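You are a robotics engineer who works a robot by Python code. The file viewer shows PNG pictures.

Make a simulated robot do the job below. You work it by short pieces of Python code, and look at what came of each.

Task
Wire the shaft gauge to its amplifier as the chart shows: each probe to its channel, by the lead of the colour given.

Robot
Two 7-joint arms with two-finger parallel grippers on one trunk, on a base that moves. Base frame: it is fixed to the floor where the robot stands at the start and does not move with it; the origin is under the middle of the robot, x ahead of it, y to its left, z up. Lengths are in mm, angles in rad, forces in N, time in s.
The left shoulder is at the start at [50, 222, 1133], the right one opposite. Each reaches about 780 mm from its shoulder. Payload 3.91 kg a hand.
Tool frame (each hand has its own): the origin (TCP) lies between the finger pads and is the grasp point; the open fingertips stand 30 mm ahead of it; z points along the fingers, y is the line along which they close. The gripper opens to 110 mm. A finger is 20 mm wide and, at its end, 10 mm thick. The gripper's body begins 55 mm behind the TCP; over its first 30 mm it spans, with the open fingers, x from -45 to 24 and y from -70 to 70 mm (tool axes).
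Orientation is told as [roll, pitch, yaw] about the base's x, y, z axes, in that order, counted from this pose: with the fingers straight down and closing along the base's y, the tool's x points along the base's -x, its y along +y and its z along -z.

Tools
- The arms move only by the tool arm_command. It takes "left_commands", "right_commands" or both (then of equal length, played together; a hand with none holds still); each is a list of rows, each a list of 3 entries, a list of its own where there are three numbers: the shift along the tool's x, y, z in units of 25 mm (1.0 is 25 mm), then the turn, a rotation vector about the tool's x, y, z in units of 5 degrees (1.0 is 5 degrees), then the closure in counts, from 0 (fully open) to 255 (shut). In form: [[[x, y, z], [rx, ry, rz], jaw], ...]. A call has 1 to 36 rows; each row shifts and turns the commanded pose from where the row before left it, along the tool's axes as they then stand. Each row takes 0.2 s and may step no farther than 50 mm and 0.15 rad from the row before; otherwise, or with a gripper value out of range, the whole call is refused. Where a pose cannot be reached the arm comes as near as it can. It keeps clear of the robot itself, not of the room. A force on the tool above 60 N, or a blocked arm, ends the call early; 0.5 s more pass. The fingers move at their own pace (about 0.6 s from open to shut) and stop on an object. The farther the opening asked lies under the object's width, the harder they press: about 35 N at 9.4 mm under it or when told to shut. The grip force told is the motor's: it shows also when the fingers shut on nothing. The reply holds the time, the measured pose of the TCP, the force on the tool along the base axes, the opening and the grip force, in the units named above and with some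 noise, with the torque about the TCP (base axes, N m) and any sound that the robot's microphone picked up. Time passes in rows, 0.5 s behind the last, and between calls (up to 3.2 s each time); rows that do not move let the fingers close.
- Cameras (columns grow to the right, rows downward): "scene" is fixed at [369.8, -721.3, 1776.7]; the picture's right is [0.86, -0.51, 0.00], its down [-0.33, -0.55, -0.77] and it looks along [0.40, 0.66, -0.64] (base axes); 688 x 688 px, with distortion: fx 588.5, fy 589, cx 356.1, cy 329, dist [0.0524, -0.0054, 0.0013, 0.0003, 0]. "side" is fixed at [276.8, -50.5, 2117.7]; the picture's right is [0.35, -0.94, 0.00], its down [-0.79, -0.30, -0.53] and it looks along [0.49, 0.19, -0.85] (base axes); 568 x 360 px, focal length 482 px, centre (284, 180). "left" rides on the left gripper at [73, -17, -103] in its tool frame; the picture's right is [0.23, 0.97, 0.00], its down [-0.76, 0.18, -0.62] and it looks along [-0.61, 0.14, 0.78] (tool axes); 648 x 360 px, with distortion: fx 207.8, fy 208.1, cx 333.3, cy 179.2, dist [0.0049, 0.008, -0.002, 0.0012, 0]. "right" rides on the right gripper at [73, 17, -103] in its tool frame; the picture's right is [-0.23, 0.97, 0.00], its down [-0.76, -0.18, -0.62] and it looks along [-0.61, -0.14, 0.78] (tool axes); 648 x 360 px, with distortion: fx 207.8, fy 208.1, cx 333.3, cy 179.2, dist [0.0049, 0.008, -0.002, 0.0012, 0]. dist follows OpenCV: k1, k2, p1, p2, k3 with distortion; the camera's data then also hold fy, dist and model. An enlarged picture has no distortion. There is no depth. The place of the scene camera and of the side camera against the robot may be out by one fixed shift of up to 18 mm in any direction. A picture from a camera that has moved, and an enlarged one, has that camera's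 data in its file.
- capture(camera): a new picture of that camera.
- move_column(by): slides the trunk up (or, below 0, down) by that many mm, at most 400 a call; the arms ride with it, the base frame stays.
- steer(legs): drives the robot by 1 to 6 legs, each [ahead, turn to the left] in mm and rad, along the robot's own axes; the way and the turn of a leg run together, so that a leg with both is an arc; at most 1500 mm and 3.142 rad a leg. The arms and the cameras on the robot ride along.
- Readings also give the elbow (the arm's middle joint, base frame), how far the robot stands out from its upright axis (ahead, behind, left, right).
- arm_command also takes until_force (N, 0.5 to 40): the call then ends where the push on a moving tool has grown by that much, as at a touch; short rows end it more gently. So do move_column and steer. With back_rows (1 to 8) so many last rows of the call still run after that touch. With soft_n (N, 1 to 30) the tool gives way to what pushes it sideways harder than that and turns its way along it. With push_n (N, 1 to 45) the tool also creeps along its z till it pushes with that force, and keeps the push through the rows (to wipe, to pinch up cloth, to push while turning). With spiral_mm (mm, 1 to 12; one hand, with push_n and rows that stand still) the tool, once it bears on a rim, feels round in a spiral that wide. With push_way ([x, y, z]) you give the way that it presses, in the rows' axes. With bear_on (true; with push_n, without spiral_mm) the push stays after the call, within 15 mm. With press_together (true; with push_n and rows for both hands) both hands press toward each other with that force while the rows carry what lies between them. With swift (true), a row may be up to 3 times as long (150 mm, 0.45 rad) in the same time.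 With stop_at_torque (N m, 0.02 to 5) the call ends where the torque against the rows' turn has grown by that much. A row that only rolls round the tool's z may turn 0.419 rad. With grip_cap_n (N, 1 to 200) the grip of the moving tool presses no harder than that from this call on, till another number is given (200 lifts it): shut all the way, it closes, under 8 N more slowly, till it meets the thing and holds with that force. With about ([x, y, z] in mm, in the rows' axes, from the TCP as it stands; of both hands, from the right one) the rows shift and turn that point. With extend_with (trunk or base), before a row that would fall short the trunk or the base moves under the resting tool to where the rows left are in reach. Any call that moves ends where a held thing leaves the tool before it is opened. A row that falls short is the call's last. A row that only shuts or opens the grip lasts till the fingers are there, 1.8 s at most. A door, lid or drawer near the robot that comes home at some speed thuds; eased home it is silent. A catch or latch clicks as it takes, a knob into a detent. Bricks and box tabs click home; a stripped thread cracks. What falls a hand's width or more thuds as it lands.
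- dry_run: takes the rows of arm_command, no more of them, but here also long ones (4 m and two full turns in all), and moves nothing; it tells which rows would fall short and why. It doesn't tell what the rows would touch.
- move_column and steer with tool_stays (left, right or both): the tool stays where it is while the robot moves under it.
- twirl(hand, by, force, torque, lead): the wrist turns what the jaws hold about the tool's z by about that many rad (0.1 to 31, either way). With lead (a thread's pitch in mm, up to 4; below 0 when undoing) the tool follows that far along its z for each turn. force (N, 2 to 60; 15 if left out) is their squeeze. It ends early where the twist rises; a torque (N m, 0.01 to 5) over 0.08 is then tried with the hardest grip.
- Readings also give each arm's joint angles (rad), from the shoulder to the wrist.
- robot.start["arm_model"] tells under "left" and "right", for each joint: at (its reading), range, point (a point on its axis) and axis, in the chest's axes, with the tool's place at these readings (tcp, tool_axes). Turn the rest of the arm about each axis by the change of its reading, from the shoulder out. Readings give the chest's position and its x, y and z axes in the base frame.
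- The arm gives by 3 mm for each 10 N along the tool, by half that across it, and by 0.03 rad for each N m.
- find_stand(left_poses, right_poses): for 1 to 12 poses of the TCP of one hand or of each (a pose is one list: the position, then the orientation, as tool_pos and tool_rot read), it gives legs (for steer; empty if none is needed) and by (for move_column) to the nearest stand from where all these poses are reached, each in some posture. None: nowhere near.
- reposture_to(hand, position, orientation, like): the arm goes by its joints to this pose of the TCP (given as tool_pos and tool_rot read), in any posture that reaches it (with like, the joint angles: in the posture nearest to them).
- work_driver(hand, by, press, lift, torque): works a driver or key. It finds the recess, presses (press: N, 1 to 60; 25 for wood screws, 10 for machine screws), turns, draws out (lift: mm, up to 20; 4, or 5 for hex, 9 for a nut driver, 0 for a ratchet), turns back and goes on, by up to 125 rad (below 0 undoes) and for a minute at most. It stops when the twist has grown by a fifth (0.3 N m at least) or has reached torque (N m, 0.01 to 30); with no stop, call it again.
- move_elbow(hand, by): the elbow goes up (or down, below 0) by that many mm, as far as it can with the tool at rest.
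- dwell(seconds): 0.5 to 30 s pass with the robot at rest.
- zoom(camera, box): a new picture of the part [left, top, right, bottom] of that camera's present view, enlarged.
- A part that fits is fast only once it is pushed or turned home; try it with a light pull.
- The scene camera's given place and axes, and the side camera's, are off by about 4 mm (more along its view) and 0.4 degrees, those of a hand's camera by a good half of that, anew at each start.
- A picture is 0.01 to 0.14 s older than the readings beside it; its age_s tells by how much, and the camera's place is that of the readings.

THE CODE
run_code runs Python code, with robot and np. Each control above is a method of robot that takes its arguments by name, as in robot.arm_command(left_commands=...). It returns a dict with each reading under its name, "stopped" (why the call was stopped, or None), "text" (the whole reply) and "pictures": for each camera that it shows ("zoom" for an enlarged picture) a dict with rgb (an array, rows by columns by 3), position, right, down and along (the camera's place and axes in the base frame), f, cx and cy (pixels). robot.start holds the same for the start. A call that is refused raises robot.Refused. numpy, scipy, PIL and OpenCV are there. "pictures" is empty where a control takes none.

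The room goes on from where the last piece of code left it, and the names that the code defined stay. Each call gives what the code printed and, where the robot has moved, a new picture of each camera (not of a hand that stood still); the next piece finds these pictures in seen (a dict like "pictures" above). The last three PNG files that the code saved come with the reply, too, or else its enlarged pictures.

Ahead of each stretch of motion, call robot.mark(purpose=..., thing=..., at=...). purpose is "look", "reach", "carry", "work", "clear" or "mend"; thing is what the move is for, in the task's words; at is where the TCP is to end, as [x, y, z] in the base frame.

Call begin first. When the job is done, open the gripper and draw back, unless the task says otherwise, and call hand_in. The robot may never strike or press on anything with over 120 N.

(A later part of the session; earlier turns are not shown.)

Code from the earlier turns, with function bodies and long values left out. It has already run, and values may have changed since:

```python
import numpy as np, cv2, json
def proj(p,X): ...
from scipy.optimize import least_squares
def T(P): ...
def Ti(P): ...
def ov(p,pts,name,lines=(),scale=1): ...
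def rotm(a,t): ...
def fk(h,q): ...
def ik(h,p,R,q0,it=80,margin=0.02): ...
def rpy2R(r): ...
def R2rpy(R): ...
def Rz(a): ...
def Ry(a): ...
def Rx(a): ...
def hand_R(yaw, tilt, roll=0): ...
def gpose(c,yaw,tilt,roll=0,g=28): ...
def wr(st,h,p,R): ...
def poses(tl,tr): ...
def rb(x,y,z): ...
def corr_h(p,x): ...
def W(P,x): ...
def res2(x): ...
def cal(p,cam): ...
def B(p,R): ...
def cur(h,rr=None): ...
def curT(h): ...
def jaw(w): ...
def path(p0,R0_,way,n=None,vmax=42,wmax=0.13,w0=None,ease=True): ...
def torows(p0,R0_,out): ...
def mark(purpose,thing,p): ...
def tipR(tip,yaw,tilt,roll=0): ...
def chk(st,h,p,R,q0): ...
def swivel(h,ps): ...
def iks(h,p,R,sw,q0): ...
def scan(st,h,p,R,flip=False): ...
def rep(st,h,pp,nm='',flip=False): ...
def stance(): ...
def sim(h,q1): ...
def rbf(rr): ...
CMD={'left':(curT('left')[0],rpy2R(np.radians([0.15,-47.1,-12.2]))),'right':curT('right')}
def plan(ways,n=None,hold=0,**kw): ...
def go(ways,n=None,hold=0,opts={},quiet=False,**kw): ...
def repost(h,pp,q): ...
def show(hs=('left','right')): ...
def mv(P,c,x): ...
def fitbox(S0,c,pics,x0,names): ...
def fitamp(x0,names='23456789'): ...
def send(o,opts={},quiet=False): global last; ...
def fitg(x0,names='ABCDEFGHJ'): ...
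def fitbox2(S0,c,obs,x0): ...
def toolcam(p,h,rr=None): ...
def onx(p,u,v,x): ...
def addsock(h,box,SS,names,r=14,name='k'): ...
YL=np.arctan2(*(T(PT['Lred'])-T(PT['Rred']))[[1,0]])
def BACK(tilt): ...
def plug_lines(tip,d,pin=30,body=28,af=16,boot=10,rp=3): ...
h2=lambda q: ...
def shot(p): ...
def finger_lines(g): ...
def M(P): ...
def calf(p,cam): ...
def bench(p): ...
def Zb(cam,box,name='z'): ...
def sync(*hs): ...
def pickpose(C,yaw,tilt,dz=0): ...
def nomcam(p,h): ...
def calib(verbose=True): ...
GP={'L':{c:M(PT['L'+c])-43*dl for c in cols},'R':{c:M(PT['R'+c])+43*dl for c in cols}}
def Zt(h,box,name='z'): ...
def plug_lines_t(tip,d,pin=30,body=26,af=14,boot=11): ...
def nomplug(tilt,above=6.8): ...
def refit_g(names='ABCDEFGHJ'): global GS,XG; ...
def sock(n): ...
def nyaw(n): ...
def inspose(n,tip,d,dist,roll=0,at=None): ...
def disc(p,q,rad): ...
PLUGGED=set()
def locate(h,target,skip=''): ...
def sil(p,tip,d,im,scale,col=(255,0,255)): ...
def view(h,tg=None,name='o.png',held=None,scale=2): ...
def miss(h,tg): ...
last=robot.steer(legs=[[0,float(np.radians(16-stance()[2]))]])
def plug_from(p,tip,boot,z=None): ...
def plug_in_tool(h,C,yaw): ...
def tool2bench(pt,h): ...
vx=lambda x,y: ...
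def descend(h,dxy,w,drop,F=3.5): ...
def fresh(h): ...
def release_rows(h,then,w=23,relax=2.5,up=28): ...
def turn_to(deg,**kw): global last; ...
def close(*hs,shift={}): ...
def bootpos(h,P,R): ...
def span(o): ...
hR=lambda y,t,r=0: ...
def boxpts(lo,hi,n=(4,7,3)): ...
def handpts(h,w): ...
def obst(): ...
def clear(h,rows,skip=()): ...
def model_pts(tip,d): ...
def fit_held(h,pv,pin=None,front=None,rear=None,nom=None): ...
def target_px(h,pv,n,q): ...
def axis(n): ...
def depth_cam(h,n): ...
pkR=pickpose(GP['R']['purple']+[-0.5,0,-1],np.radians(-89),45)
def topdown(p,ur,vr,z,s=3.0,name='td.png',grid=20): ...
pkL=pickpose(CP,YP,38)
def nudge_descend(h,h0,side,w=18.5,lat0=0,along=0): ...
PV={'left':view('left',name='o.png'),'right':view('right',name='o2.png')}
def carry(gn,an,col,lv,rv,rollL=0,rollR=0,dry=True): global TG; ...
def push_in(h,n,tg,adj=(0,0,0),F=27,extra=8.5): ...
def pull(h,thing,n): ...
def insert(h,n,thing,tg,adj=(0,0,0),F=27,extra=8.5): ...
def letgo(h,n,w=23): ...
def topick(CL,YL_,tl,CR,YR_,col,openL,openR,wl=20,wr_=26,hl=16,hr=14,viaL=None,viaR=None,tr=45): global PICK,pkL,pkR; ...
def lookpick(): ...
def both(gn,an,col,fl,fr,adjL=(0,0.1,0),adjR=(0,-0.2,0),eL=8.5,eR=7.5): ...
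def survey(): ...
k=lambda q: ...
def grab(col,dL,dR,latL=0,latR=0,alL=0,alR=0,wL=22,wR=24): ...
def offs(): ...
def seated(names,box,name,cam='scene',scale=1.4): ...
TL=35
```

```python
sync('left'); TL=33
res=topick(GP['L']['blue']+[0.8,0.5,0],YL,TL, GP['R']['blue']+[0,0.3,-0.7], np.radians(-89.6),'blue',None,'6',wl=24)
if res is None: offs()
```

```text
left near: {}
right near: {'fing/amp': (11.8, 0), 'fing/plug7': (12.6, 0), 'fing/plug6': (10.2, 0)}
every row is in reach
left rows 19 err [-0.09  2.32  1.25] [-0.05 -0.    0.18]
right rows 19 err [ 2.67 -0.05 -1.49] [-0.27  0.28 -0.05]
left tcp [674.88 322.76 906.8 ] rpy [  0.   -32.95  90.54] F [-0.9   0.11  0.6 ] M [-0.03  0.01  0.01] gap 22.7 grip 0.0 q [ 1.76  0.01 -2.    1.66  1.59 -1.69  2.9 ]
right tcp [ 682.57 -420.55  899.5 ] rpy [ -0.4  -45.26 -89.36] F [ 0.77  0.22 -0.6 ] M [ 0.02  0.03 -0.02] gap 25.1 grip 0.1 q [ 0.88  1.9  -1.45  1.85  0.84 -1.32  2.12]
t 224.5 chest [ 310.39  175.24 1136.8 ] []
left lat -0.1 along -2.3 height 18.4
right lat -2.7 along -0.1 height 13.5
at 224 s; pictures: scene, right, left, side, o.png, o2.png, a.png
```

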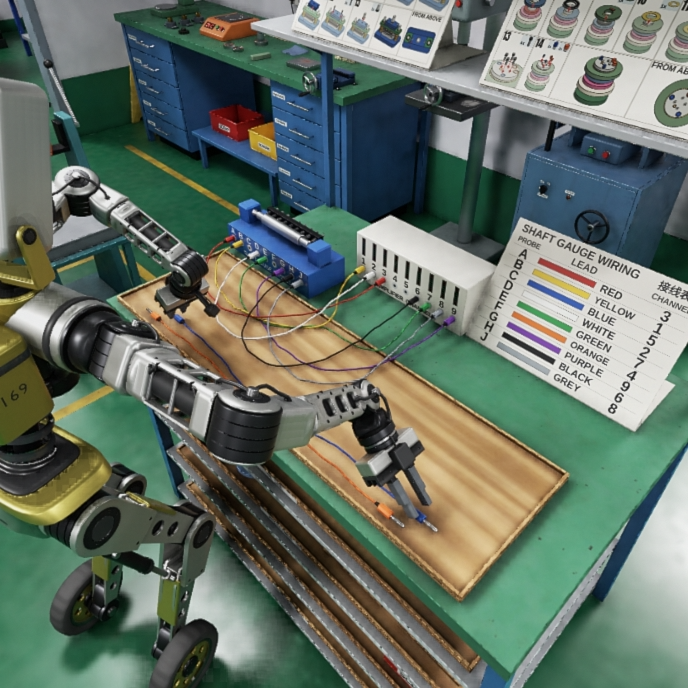

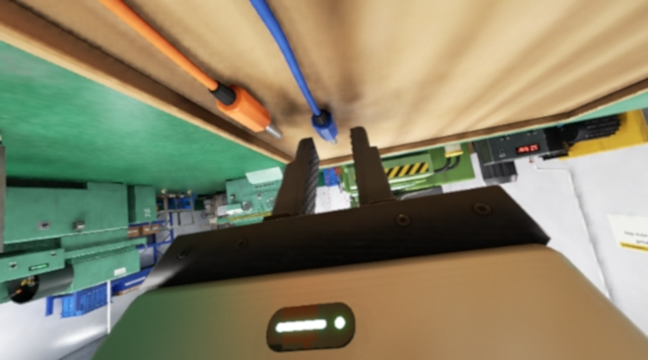

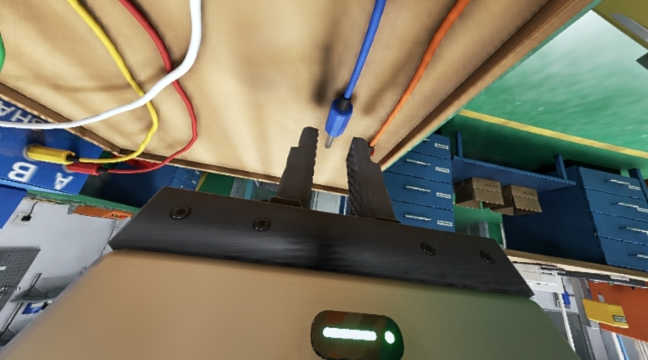

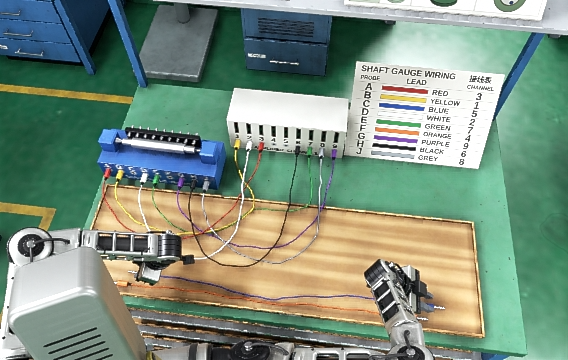

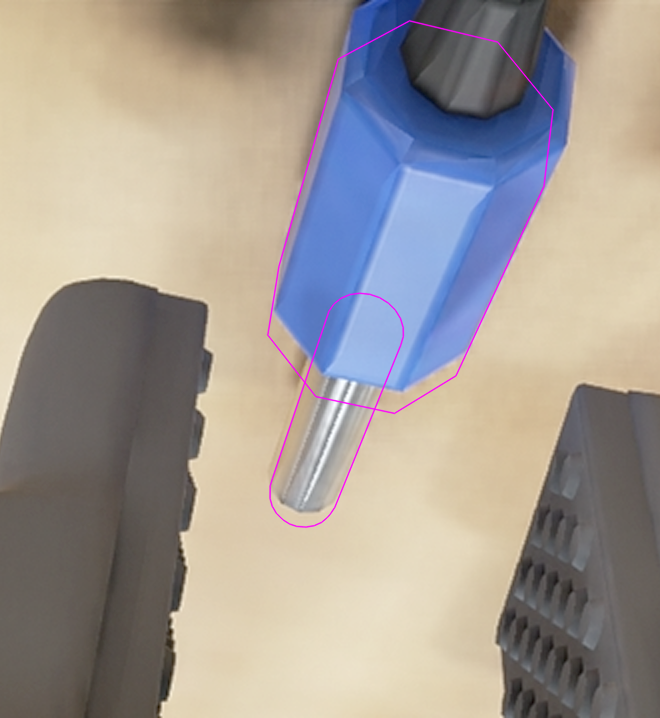

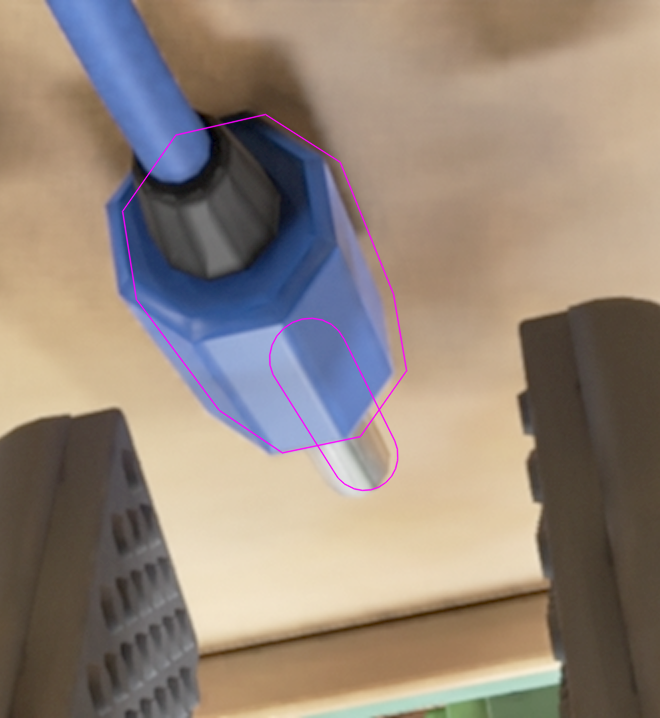

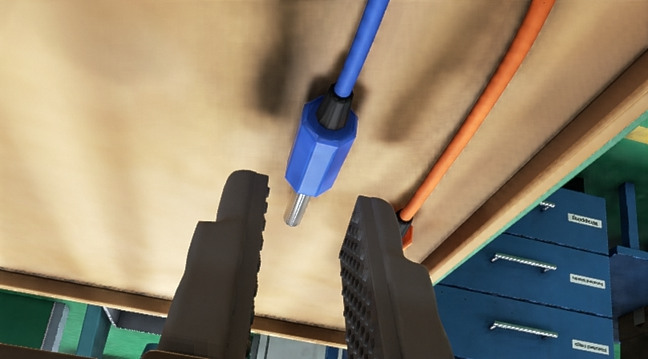

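```python
def refit(h,pts,name):
    # pts: list of (overlay px, seen px) for pin end, body front corner, body rear corner
    P,R=curT(h); C,yw=PICK[h]; pv=PV[h]
    def outl(C,yw):
        a,b=model_pts(*plug_in_tool(h,C,yw)); f=lambda q:(proj(pv,q)+.5)*2-.5-[ (pv['rgb'].shape[1]*2)//2-330,0]
        return np.r_[f(a),f(b)]
    O=outl(C,yw); idx=[np.argmin(np.linalg.norm(O-np.array(o),axis=1)) for o,_ in pts]
    d=np.array([np.cos(yw),np.sin(yw),0]); s=np.array([-np.sin(yw),np.cos(yw),0])
    def f(x):
        Q=outl(C+d*x[0]+s*x[1]+[0,0,x[2]],yw+x[3])
        return np.r_[np.concatenate([(Q[i]-O[i]-(np.array(b)-np.array(a)))/3 for i,(a,b) in zip(idx,pts)]),x[0]/4,x[1]/3,x[2]/1.0,x[3]/0.05]
    r=least_squares(f,np.zeros(4),x_scale=[1,1,1,.02]); x=r.x; print(h,'along',x[0].round(1),'left',x[1].round(1),'up',x[2].round(1),'yaw',np.degrees(x[3]).round(1),'res',r.fun[:-4].round(1))
    C2,y2=C+d*x[0]+s*x[1]+[0,0,x[2]],yw+x[3]; view(h,held=plug_in_tool(h,C2,y2),name=name); return C2,y2,x
a_=refit('left',[((304,527),(303,510)),((395,413),(403,391)),((268,335),(273,310)),((553,110),(575,65)),((338,58),(353,13))],'o.png')
b_=refit('right',[((364,490),(357,496)),((282,453),(271,455)),((406,371),(391,373)),((123,212),(107,207)),((340,161),(322,152))],'o2.png')
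```

```text
left along -6.1 left -0.3 up 1.5 yaw -0.7 res [ 0.4 -0.2  0.4 -0.8 -0.2 -1.2  0.1  1.7 -0.6  0. ]
right along -2.9 left -0.5 up 0.8 yaw 0.1 res [-0.6 -1.5 -0.7 -0.3  1.4 -0.8 -1.1  0.5  1.   1.4]
at 224 s; pictures: o.png, o2.png
```

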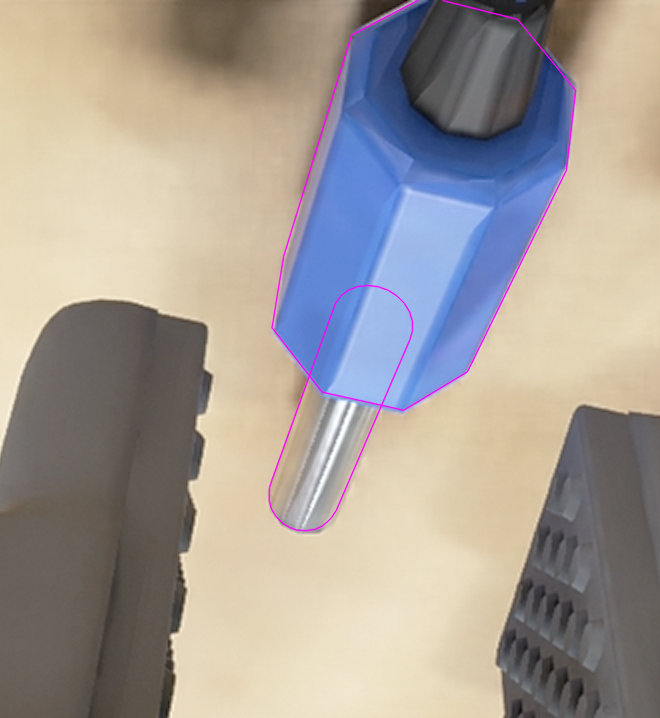

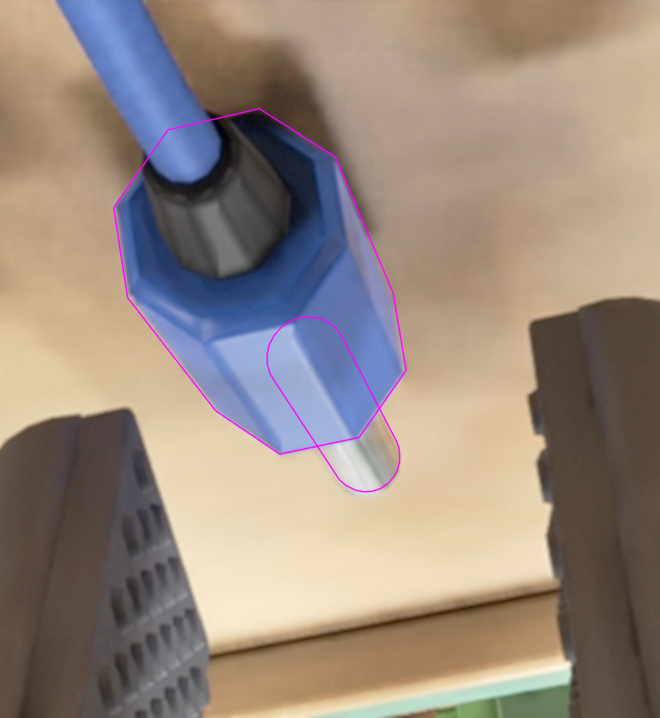

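```python
def chk(C,yw,name,cam='scene',half=30,others=[]):
    pf=Zb(cam,[0,0,688,688] if cam=='scene' else [0,0,568,360]); c=proj(pf,np.array(C))[0]
    p=Zb(cam,[c[0]-57,c[1]-57,c[0]+57,c[1]+57]); L=[]
    for C_,y_ in [(C,yw)]+others:
        d=np.array([np.cos(y_),np.sin(y_),0]); L+=plug_lines(np.array(C_)+43*d,d,pin=30,body=26,af=14)
    ov(p,[],name,L,scale=1.4)
chk(a_[0]*[1,1,0]+[0,0,864.8],a_[1],'a.png',others=[(GP['L']['orange'],YL)])
chk(b_[0]*[1,1,0]+[0,0,865.],b_[1],'b.png',others=[(GP['R']['orange'],np.radians(-89.6))])
```

```text
at 224 s; pictures: a.png, b.png
```

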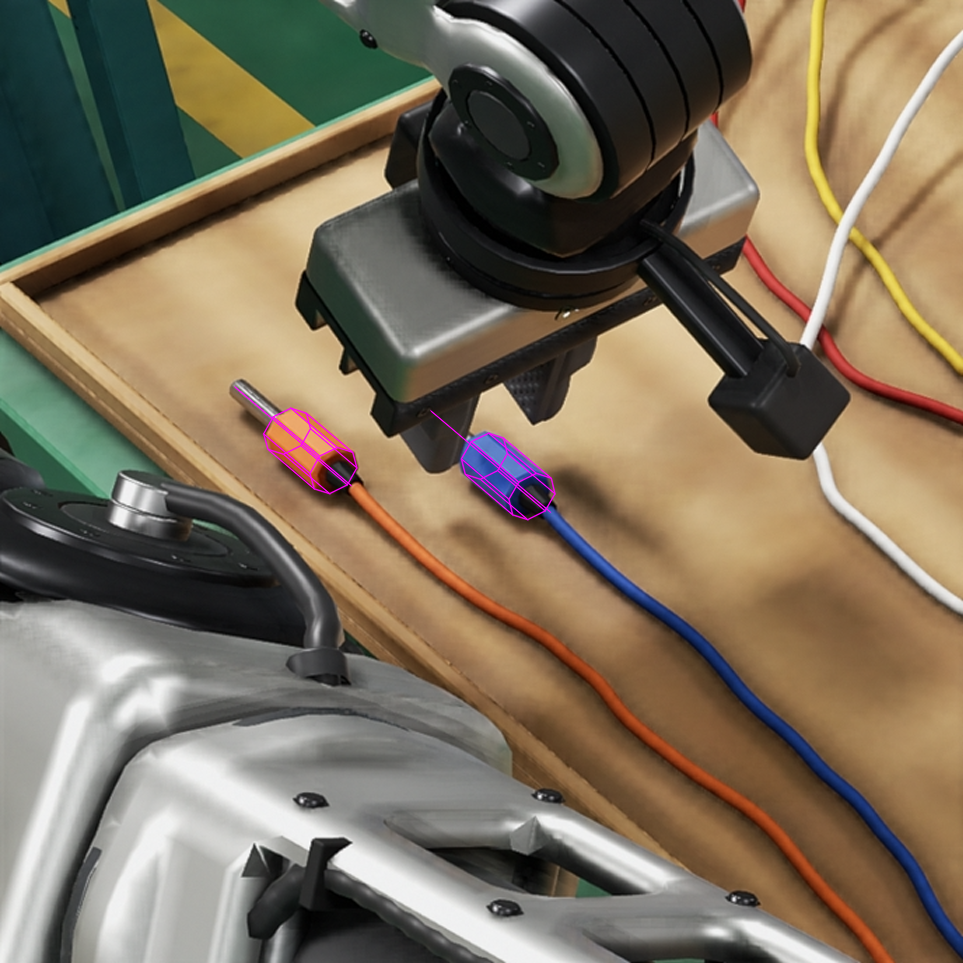

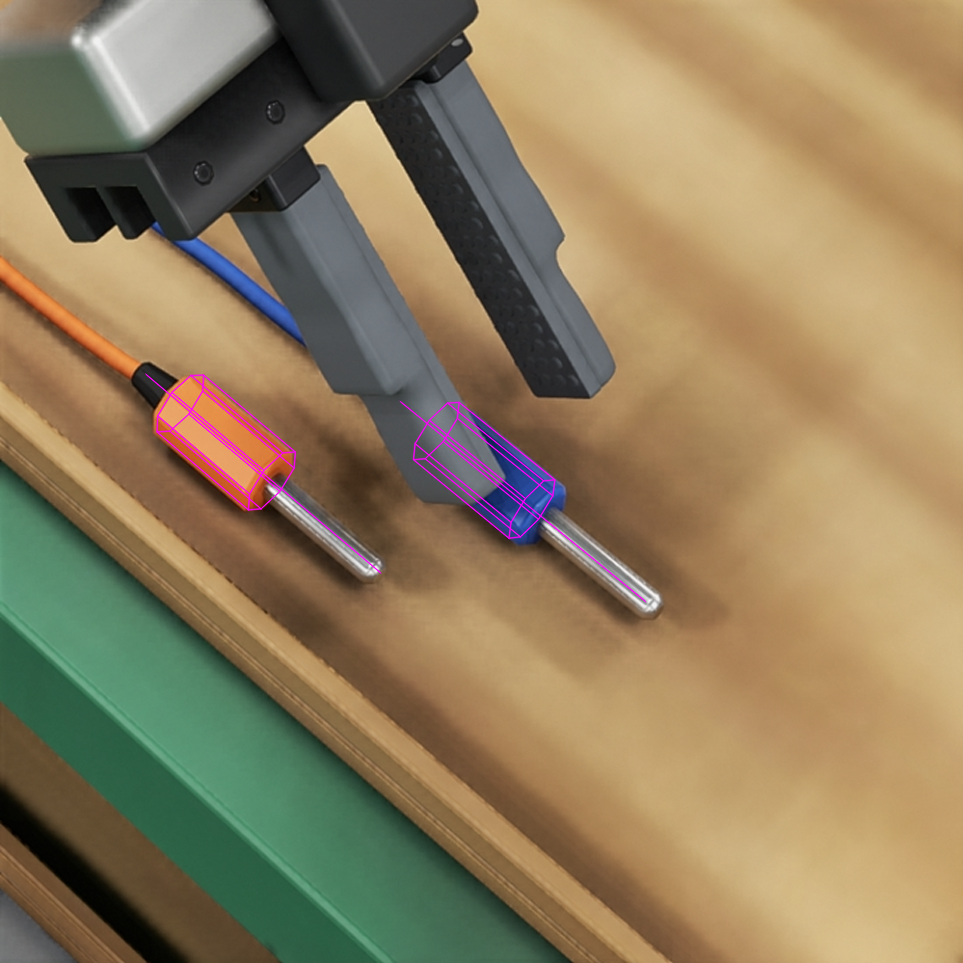

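```python
print(sock('C'),sock('5'))
if grab('blue',17.9,13.5,latL=-0.4,latR=-3.4,alL=-7.8,alR=-1.0,wL=22,wR=24):
    HELD={'left':nomplug(TL),'right':nomplug(45)}; PL,RL=curT('left'); PR,RR=curT('right')
    res=carry('C','5','blue',[(PL+[6,0,50],hR(83,TL),0),(np.array([815,sock('C')[1]-30,970.]),hR(35,TL),0)],[(PR+[10,45,58],hR(-82,45),0),(np.array([880,-210,1000.]),hR(-48,45),0),(np.array([1010,sock('5')[1]-40,965.]),hR(-10,45),0)])
```

```text
[973.6  441.4  890.91] [1132.52   -4.93  890.13]
floor contact Fz [4.4, -0.4] tip height [np.float64(0.0), np.float64(0.20000000000004547)] None
{'left': (13.0, 35.2), 'right': (12.7, 34.8)}
span [705. 681. 661. 648. 640. 636. 633. 630. 623. 609. 592. 576. 562. 553. 546. 543. 542.]
left near: {}
right near: {}
every row is in reach
left near: {'fing/plugD': (6.0, 1), 'fing/plugB': (6.1, 1), 'fing/gauge': (3.0, 1)}
right near: {'fing/plug6': (3.6, 1), 'fing/amp': (3.0, 1)}
left rows 17 err [ 1.43 -1.38 -2.62] [-0.19  0.12 -0.29]
right rows 17 err [ 0.48 -2.42  1.49] [ 0.44 -0.32 -0.03]
left tcp [905.33 441.54 912.1 ] rpy [ -0.23 -32.89  -1.42] F [ 0.36  0.22 -0.3 ] M [ 0.01 -0.02  0.01] gap 13.0 grip 35.4 q [ 1.64  0.35 -1.95  1.18  1.41 -0.78  0.68]
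right tcp [1059.72   -7.55  913.1 ] rpy [  0.63 -45.32  -0.33] F [-0.62 -0.88 -0.1 ] M [-0.03  0.02 -0.05] gap 12.7 grip 35.5 q [ 1.12  0.75 -1.07  1.15  0.71 -0.95  0.74]
t 230.8 chest [ 310.65  173.74 1138.7 ] []
left sockets used F shift(bench) [-0.02 -0.44  0.64] sd [1.7  0.97 0.71] res [0.]
gap 10.56 miss [0.04 1.33 3.39]
right sockets used 4 shift(bench) [ 0.28 -0.81  0.82] sd [1.99 0.29 0.47] res [0.]
gap 11.68 miss [ 0.    1.49 -1.08]
at 231 s; pictures: scene, right, left, side, o.png, o2.png
```

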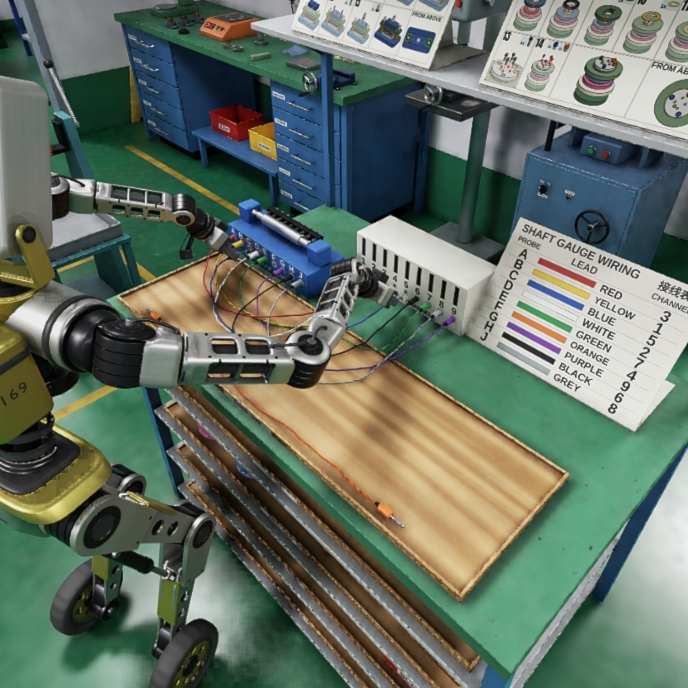

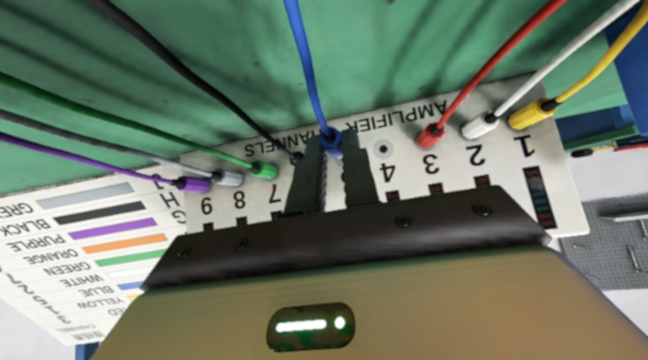

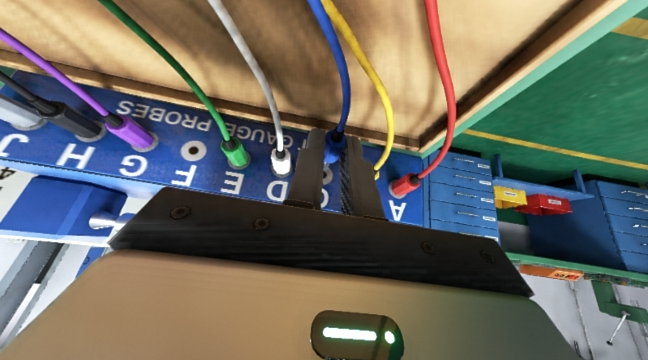

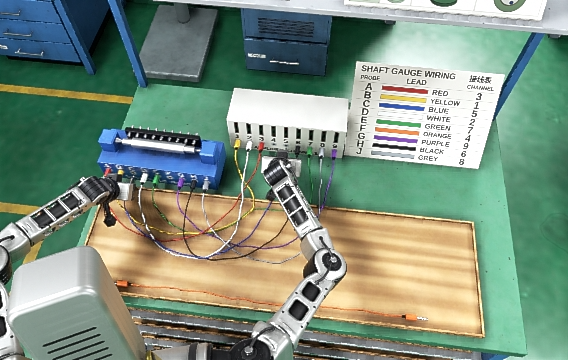

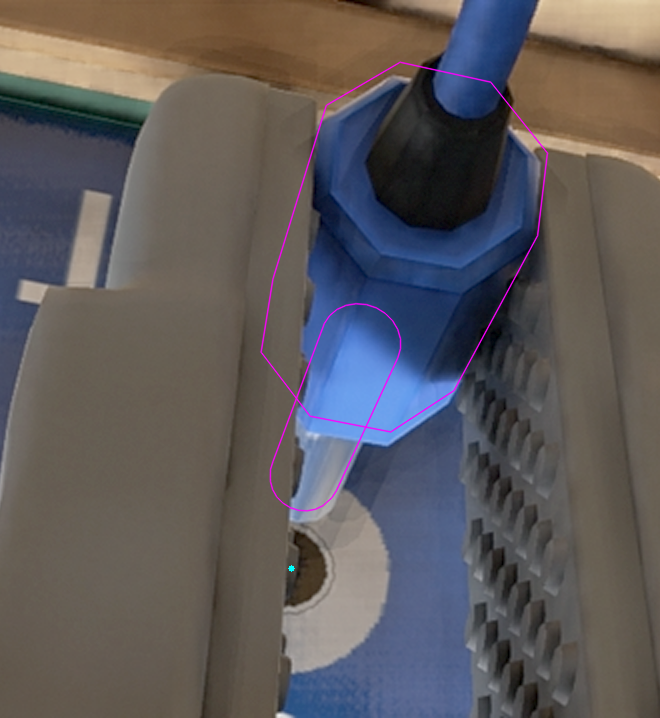

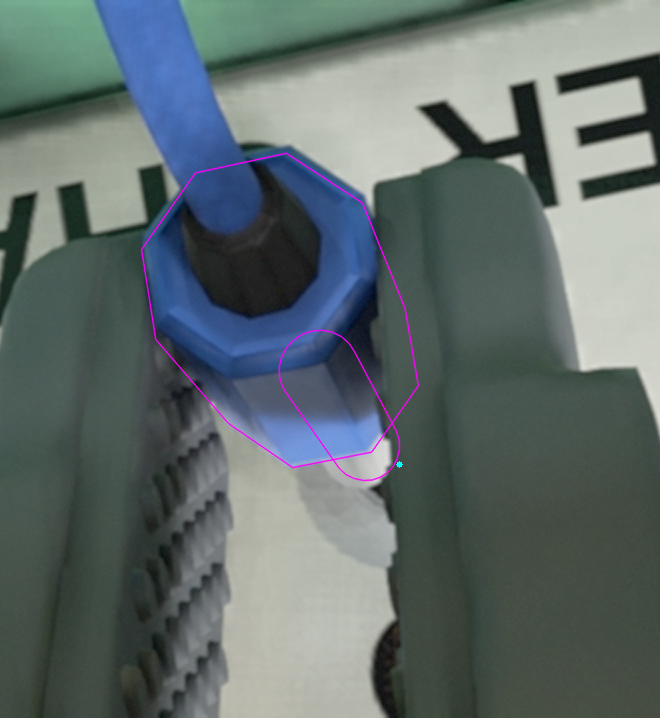

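```python
print(both('C','5','blue',(521,445,75),(489,468,146),adjL=(0,0.1,0),adjR=(0,-0.2,0),eL=8.5,eR=7.5))
```

```text
held: up 0.9 pitch 0.1 along 0.14 res [ 0.18 -0.49  0.18]
held: up -0.21 pitch 1.4 along -0.12 res [-0.01 -0.03  0.07]
depth 27.9 lateral [-0.   -0.17  1.23] F [-7.57  1.01  3.8 ] q4 0.846 ['heard: snap', 'stopped in row 12 (left hand): the force on the tool changed']
left sockets used F shift(bench) [ 0.53 -0.25  1.36] sd [1.6  1.14 0.87] res [0.]
camera depth 27.4
NOT HOME
False
at 234 s; pictures: scene, left, side, o.png
```

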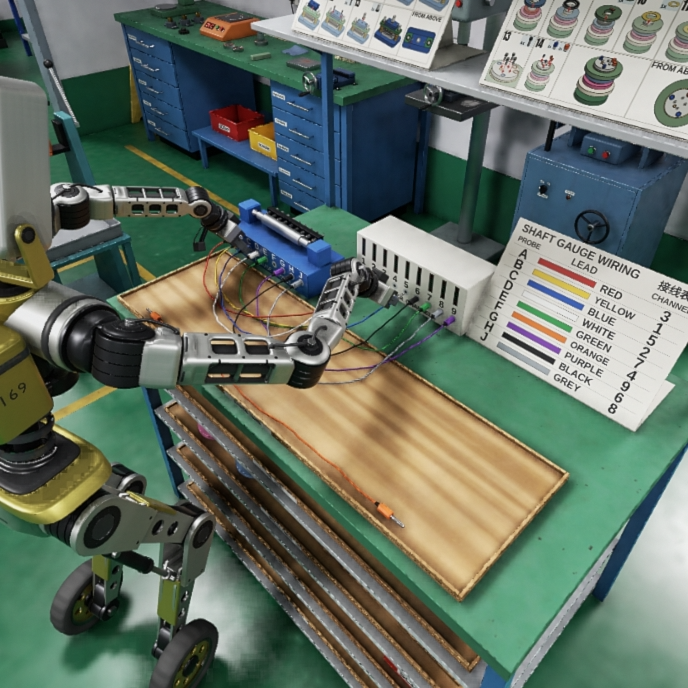

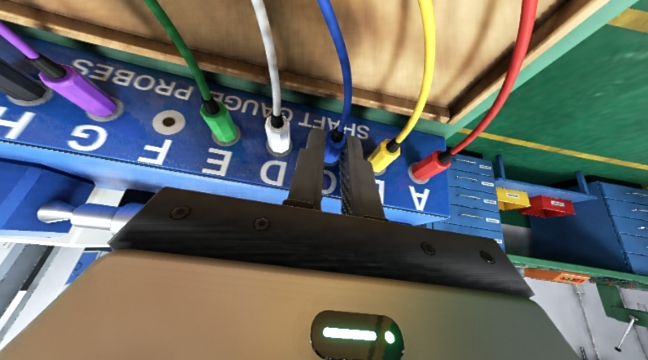

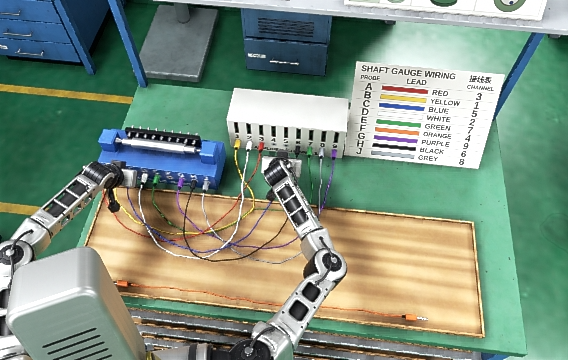

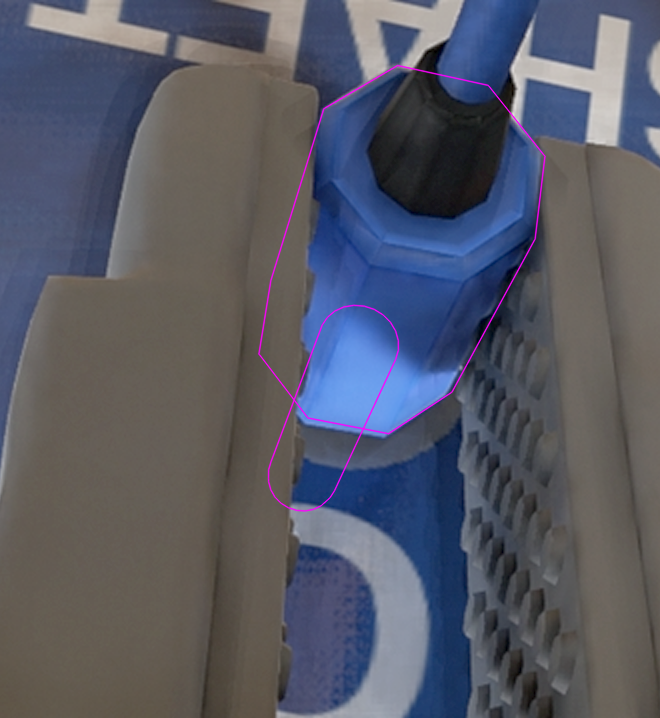

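```python
f=pull('left','blue lead, left plug into probe C','C'); g=depth_cam('left','C'); print(g); view('left',name='o.png')
if f>2 and g>26.3:
    PLUGGED.add('C'); letgo('left','C')
    fresh('right'); t2,_=locate('right','5'); print('moved',t2-TG['right']); miss('right',t2)
    print(insert('right','5','blue lead, right plug into channel 5',t2,adj=(0,-0.2,0),extra=7.5)); view('right',name='o2.png')
```

```text
pull: push before 7.6 back 5.5 pull 5.4 moved -0.3 None []
left sockets used F shift(bench) [-0.48 -0.81  0.18] sd [1.55 1.12 0.83] res [0.]
28.31672729451519
right sockets used 4 shift(bench) [ 0.68 -0.57  2.17] sd [2.22 0.32 0.52] res [0.1]
moved [-0.76  0.77  1.88]
gap 13.61 miss [ 0.09  2.28 -3.07]
depth 27.5 lateral [-0.    1.07 -0.5 ] F [-8.2   0.55  2.9 ] q4 0.763 ['heard: snap', 'stopped in row 12 (right hand): the force on the tool change']
right sockets used 4 shift(bench) [0.44 0.06 1.34] sd [2.   0.31 0.64] res [0.]
camera depth 27.8
pull: push before 8.2 back 5.7 pull 8.1 moved 0.4 None []
right sockets used 4 shift(bench) [ 0.36 -0.96  0.74] sd [1.94 0.3  0.59] res [0.]
camera depth 28.5
HOLDS
True
at 240 s; pictures: scene, right, left, side, o.png, o2.png
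```

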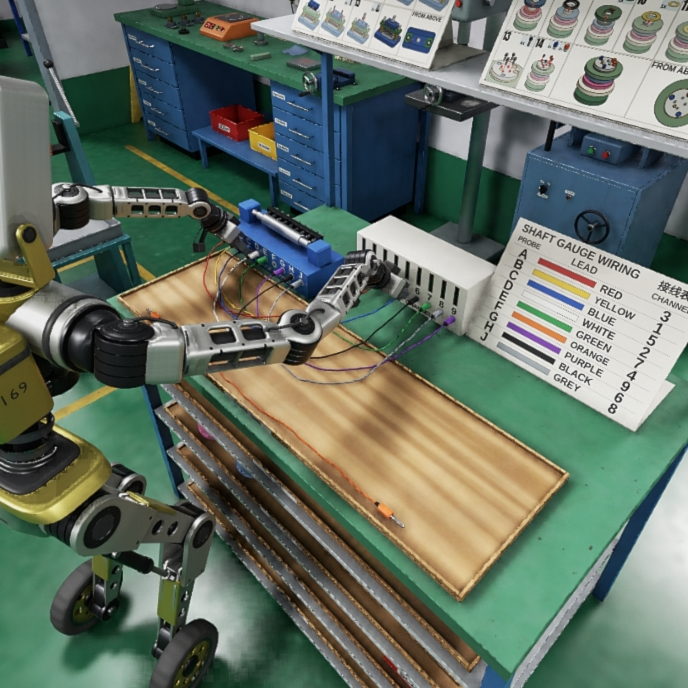

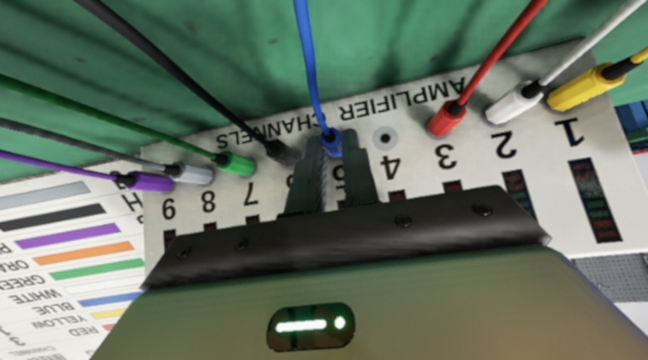

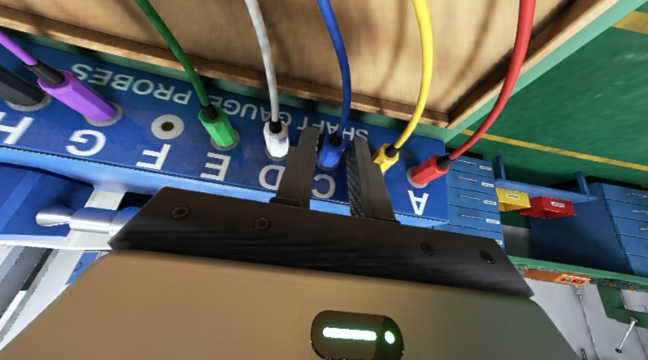

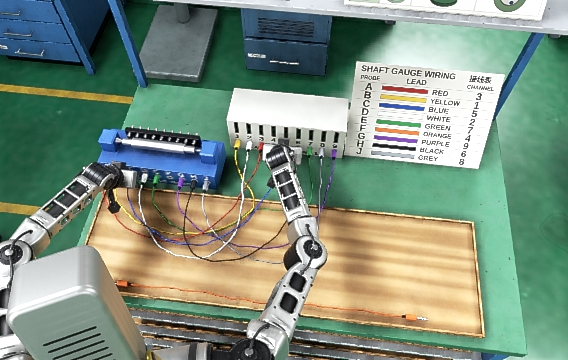

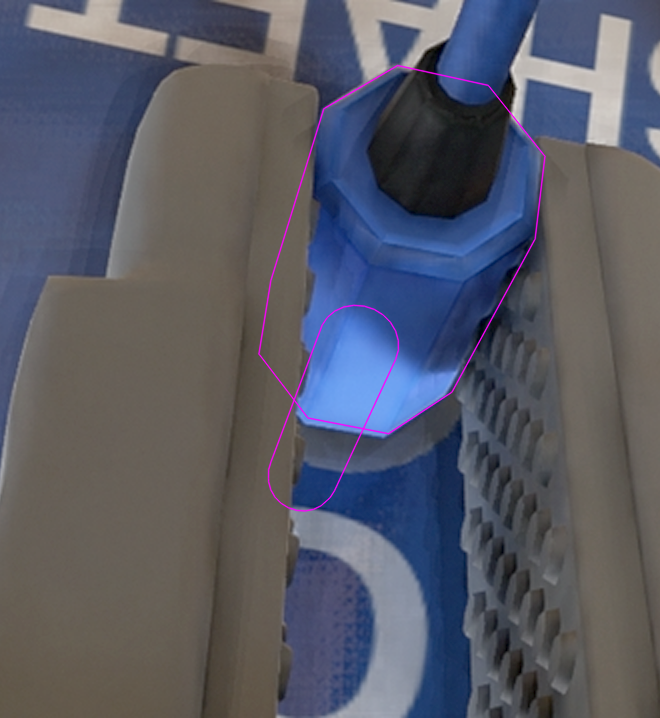

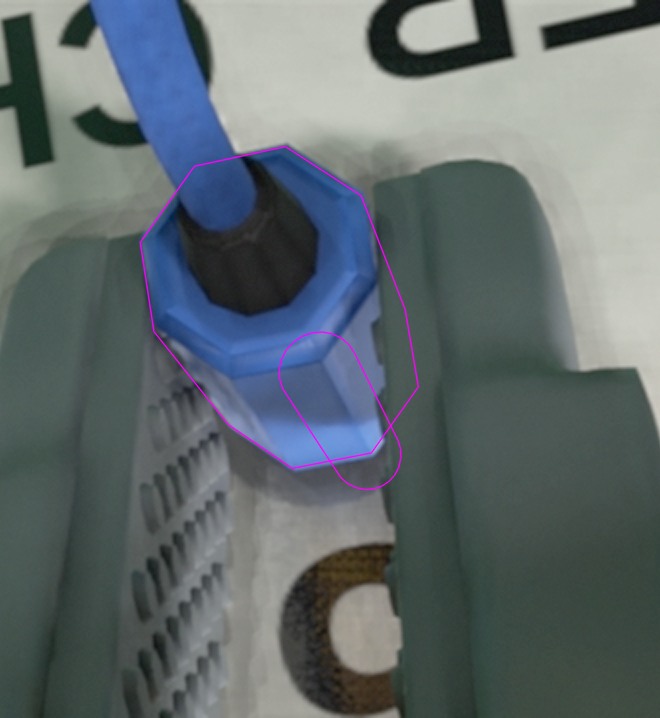

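```python
pb=Zb('scene',[110,270,210,370]); topdown(pb,(600,690),(330,450),867.5,s=7,name='td.png')
pr=Zb('scene',[340,470,440,570]); topdown(pr,(600,690),(-460,-340),867.5,s=7,name='td2.png')
chk(GP['L']['orange'],YL,'a.png')
print(robot.start['arm_model']['left'])
```

```text
{'at': [0.85085, 2.03662, -0.6346, 1.87867, 1.9436, -1.72578, 0.0171], 'range': [[-1.15192, 2.96706], [-0.40143, 2.56563], [-2.56563, 2.56563], [0.03491, 2.51327], [-2.86234, 2.86234], [-2.00713, 2.00713], [-3.00197, 3.00197]], 'point': [[50.0, 157.8, 0.0], [50.0, 222.2, 0.0], [19.9, 302.0, 26.4], [-31.9, 493.5, 93.3], [58.3, 510.5, 114.7], [251.8, 507.2, 144.9], [251.8, 507.2, 89.9]], 'axis': [[0.0, -1.0, 0.0], [0.6594, 0.0, 0.7518], [0.3377, -0.8934, -0.2962], [0.15, 0.3617, -0.9201], [-0.9879, 0.017, -0.1544], [-0.0172, -0.9999, -0.0001], [0.0, -0.0001, 1.0]], 'slides': [False, False, False, False, False, False, False], 'tcp': [251.8, 507.2, -45.1], 'tool_axes': [[-1.0, 0.0, 0.0], [0.0, 1.0, 0.0001], [0.0, 0.0001, -1.0]]}
at 240 s; pictures: td.png, td2.png, a.png
```

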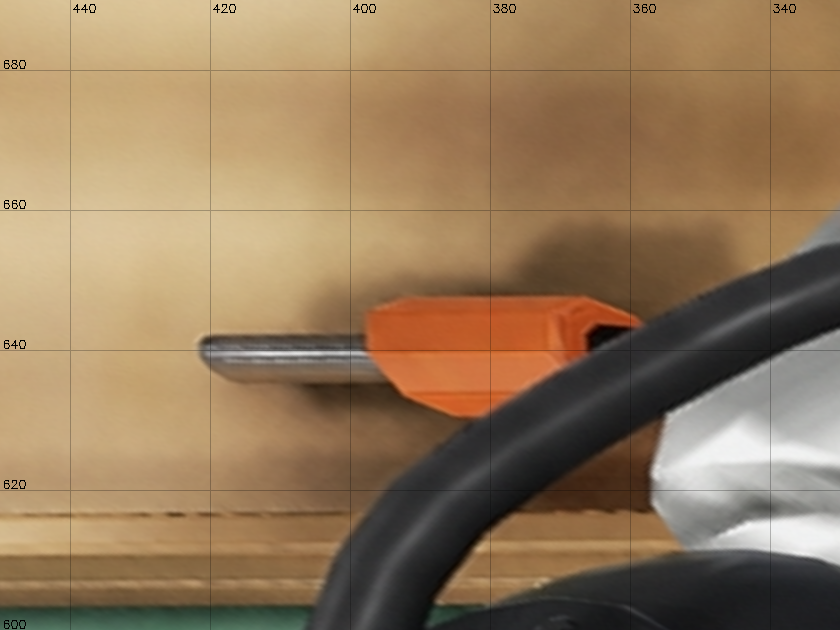

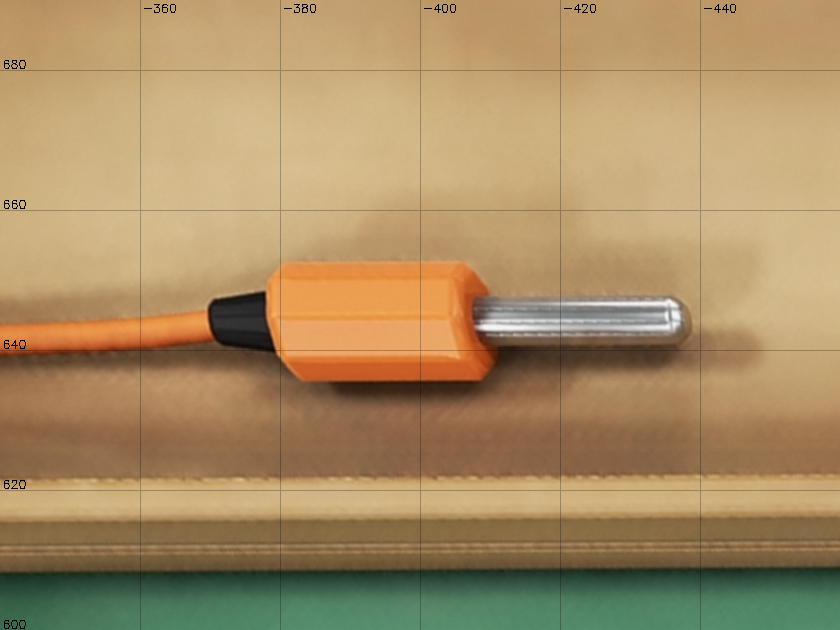

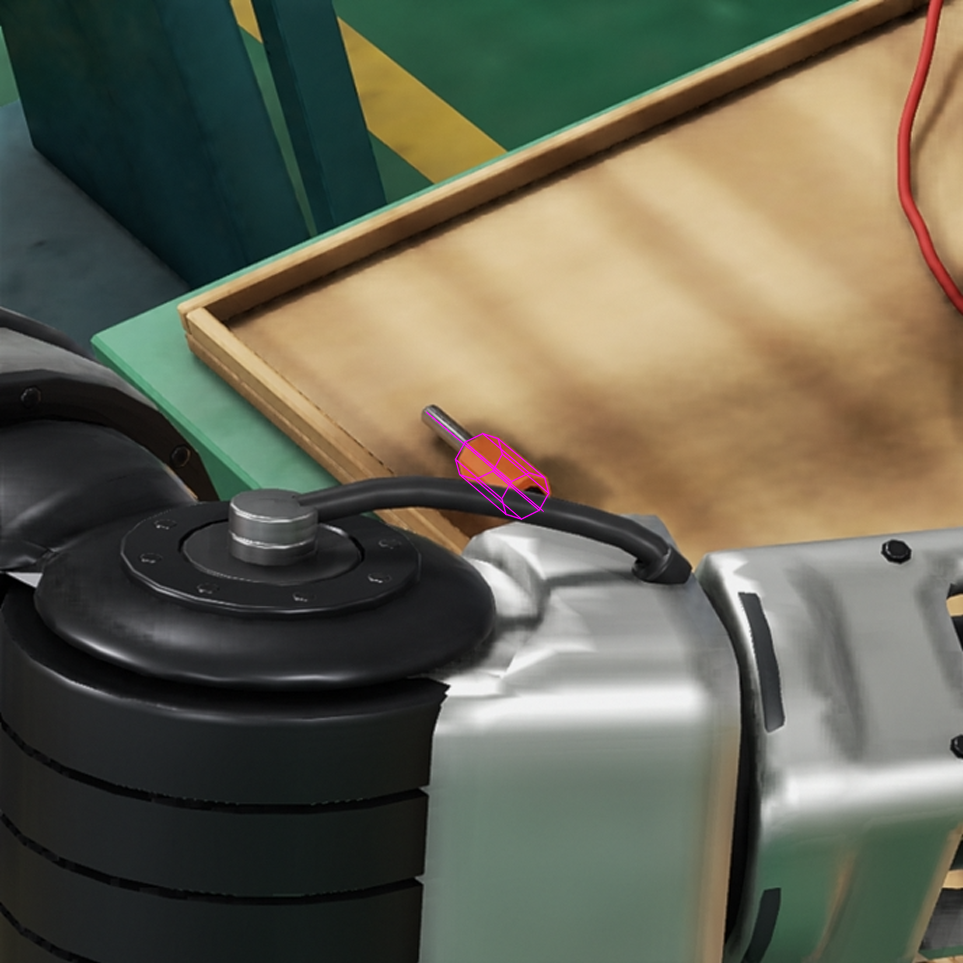

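```python
sync('left'); TL=33
_s,_l,_m=send,lookpick,mark; CAP={}
send=lambda rows,*a,**k: CAP.update(rows); lookpick=lambda:None; mark=lambda *a:None
try: res=topick(GP['L']['orange']+[0.8,0,0],YL,TL, GP['R']['orange']+[0.3,0.3,-0.7], np.radians(-89.6),'orange',None,'5',wl=20,wr_=20)
finally: send,lookpick,mark=_s,_l,_m
rows=res or CAP
ext={'left':rows['left']+[(pkL[0]-[0,0,1],pkL[1],20)],'right':rows['right']+[(pkR[0]-[0,0,1],pkR[1],20)]}
print(robot.dry_run(**{h+'_commands':torows(*CMD[h],ext[h]) for h in ext})['text'][:900])
print(last['left_joint angles'])
```

```text
left near: {}
right near: {'fing/amp': (11.9, 0), 'fing/plug6': (13.9, 0), 'fing/plug5': (11.0, 0)}
every row is in reach
every row is in reach
[1.567, 0.215, -1.854, 0.866, 1.527, -0.836, 0.442]
at 240 s; pictures: scene, side
```

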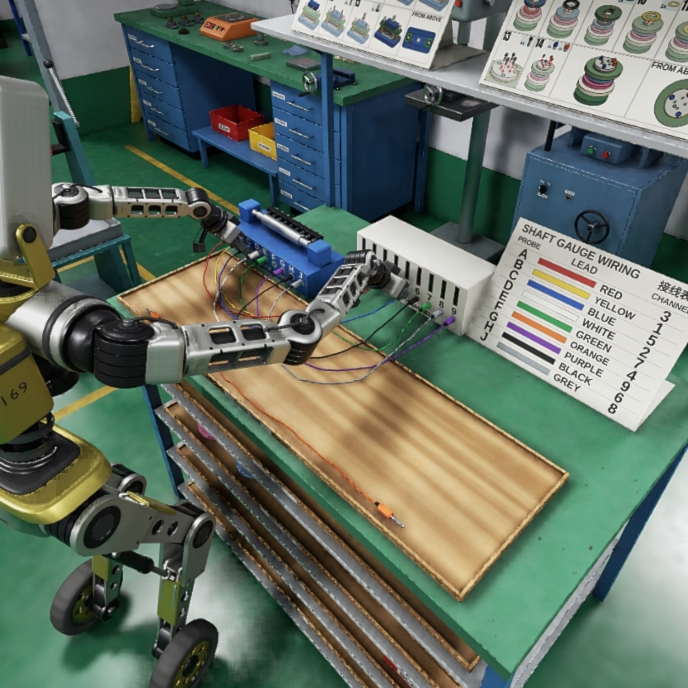

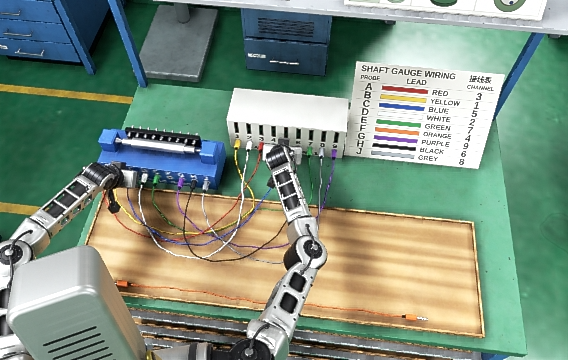

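```python
res=topick(GP['L']['orange']+[0.8,0,0],YL,TL, GP['R']['orange']+[0.3,0.3,-0.7], np.radians(-89.6),'orange',None,'5',wl=20,wr_=20)
if res is None: offs()
```

```text
left near: {}
right near: {'fing/amp': (11.9, 0), 'fing/plug6': (13.9, 0), 'fing/plug5': (11.0, 0)}
every row is in reach
left rows 20 err [-0.69  0.53  2.21] [0.4  0.1  0.07]
right rows 20 err [2.61 0.22 0.56] [0.13 0.29 0.3 ]
left tcp [640.29 365.61 907.7 ] rpy [  0.11 -33.4   90.37] F [0.07 0.29 0.5 ] M [ 0.01 -0.04  0.  ] gap 20.7 grip 0.0 q [ 1.79  0.17 -2.01  1.89  1.56 -1.7   2.96]
right tcp [ 648.57 -375.27  901.6 ] rpy [ -0.4  -44.86 -89.02] F [-0.17  0.14 -0.6 ] M [0.   0.02 0.01] gap 20.8 grip 0.0 q [ 0.77  1.99 -1.4   2.09  0.84 -1.36  2.28]
t 244.7 chest [ 312.43  174.74 1131.4 ] []
left lat -0.7 along -0.5 height 19.4
right lat -2.6 along 0.2 height 15.5
at 245 s; pictures: scene, right, left, side, o.png, o2.png, a.png
```

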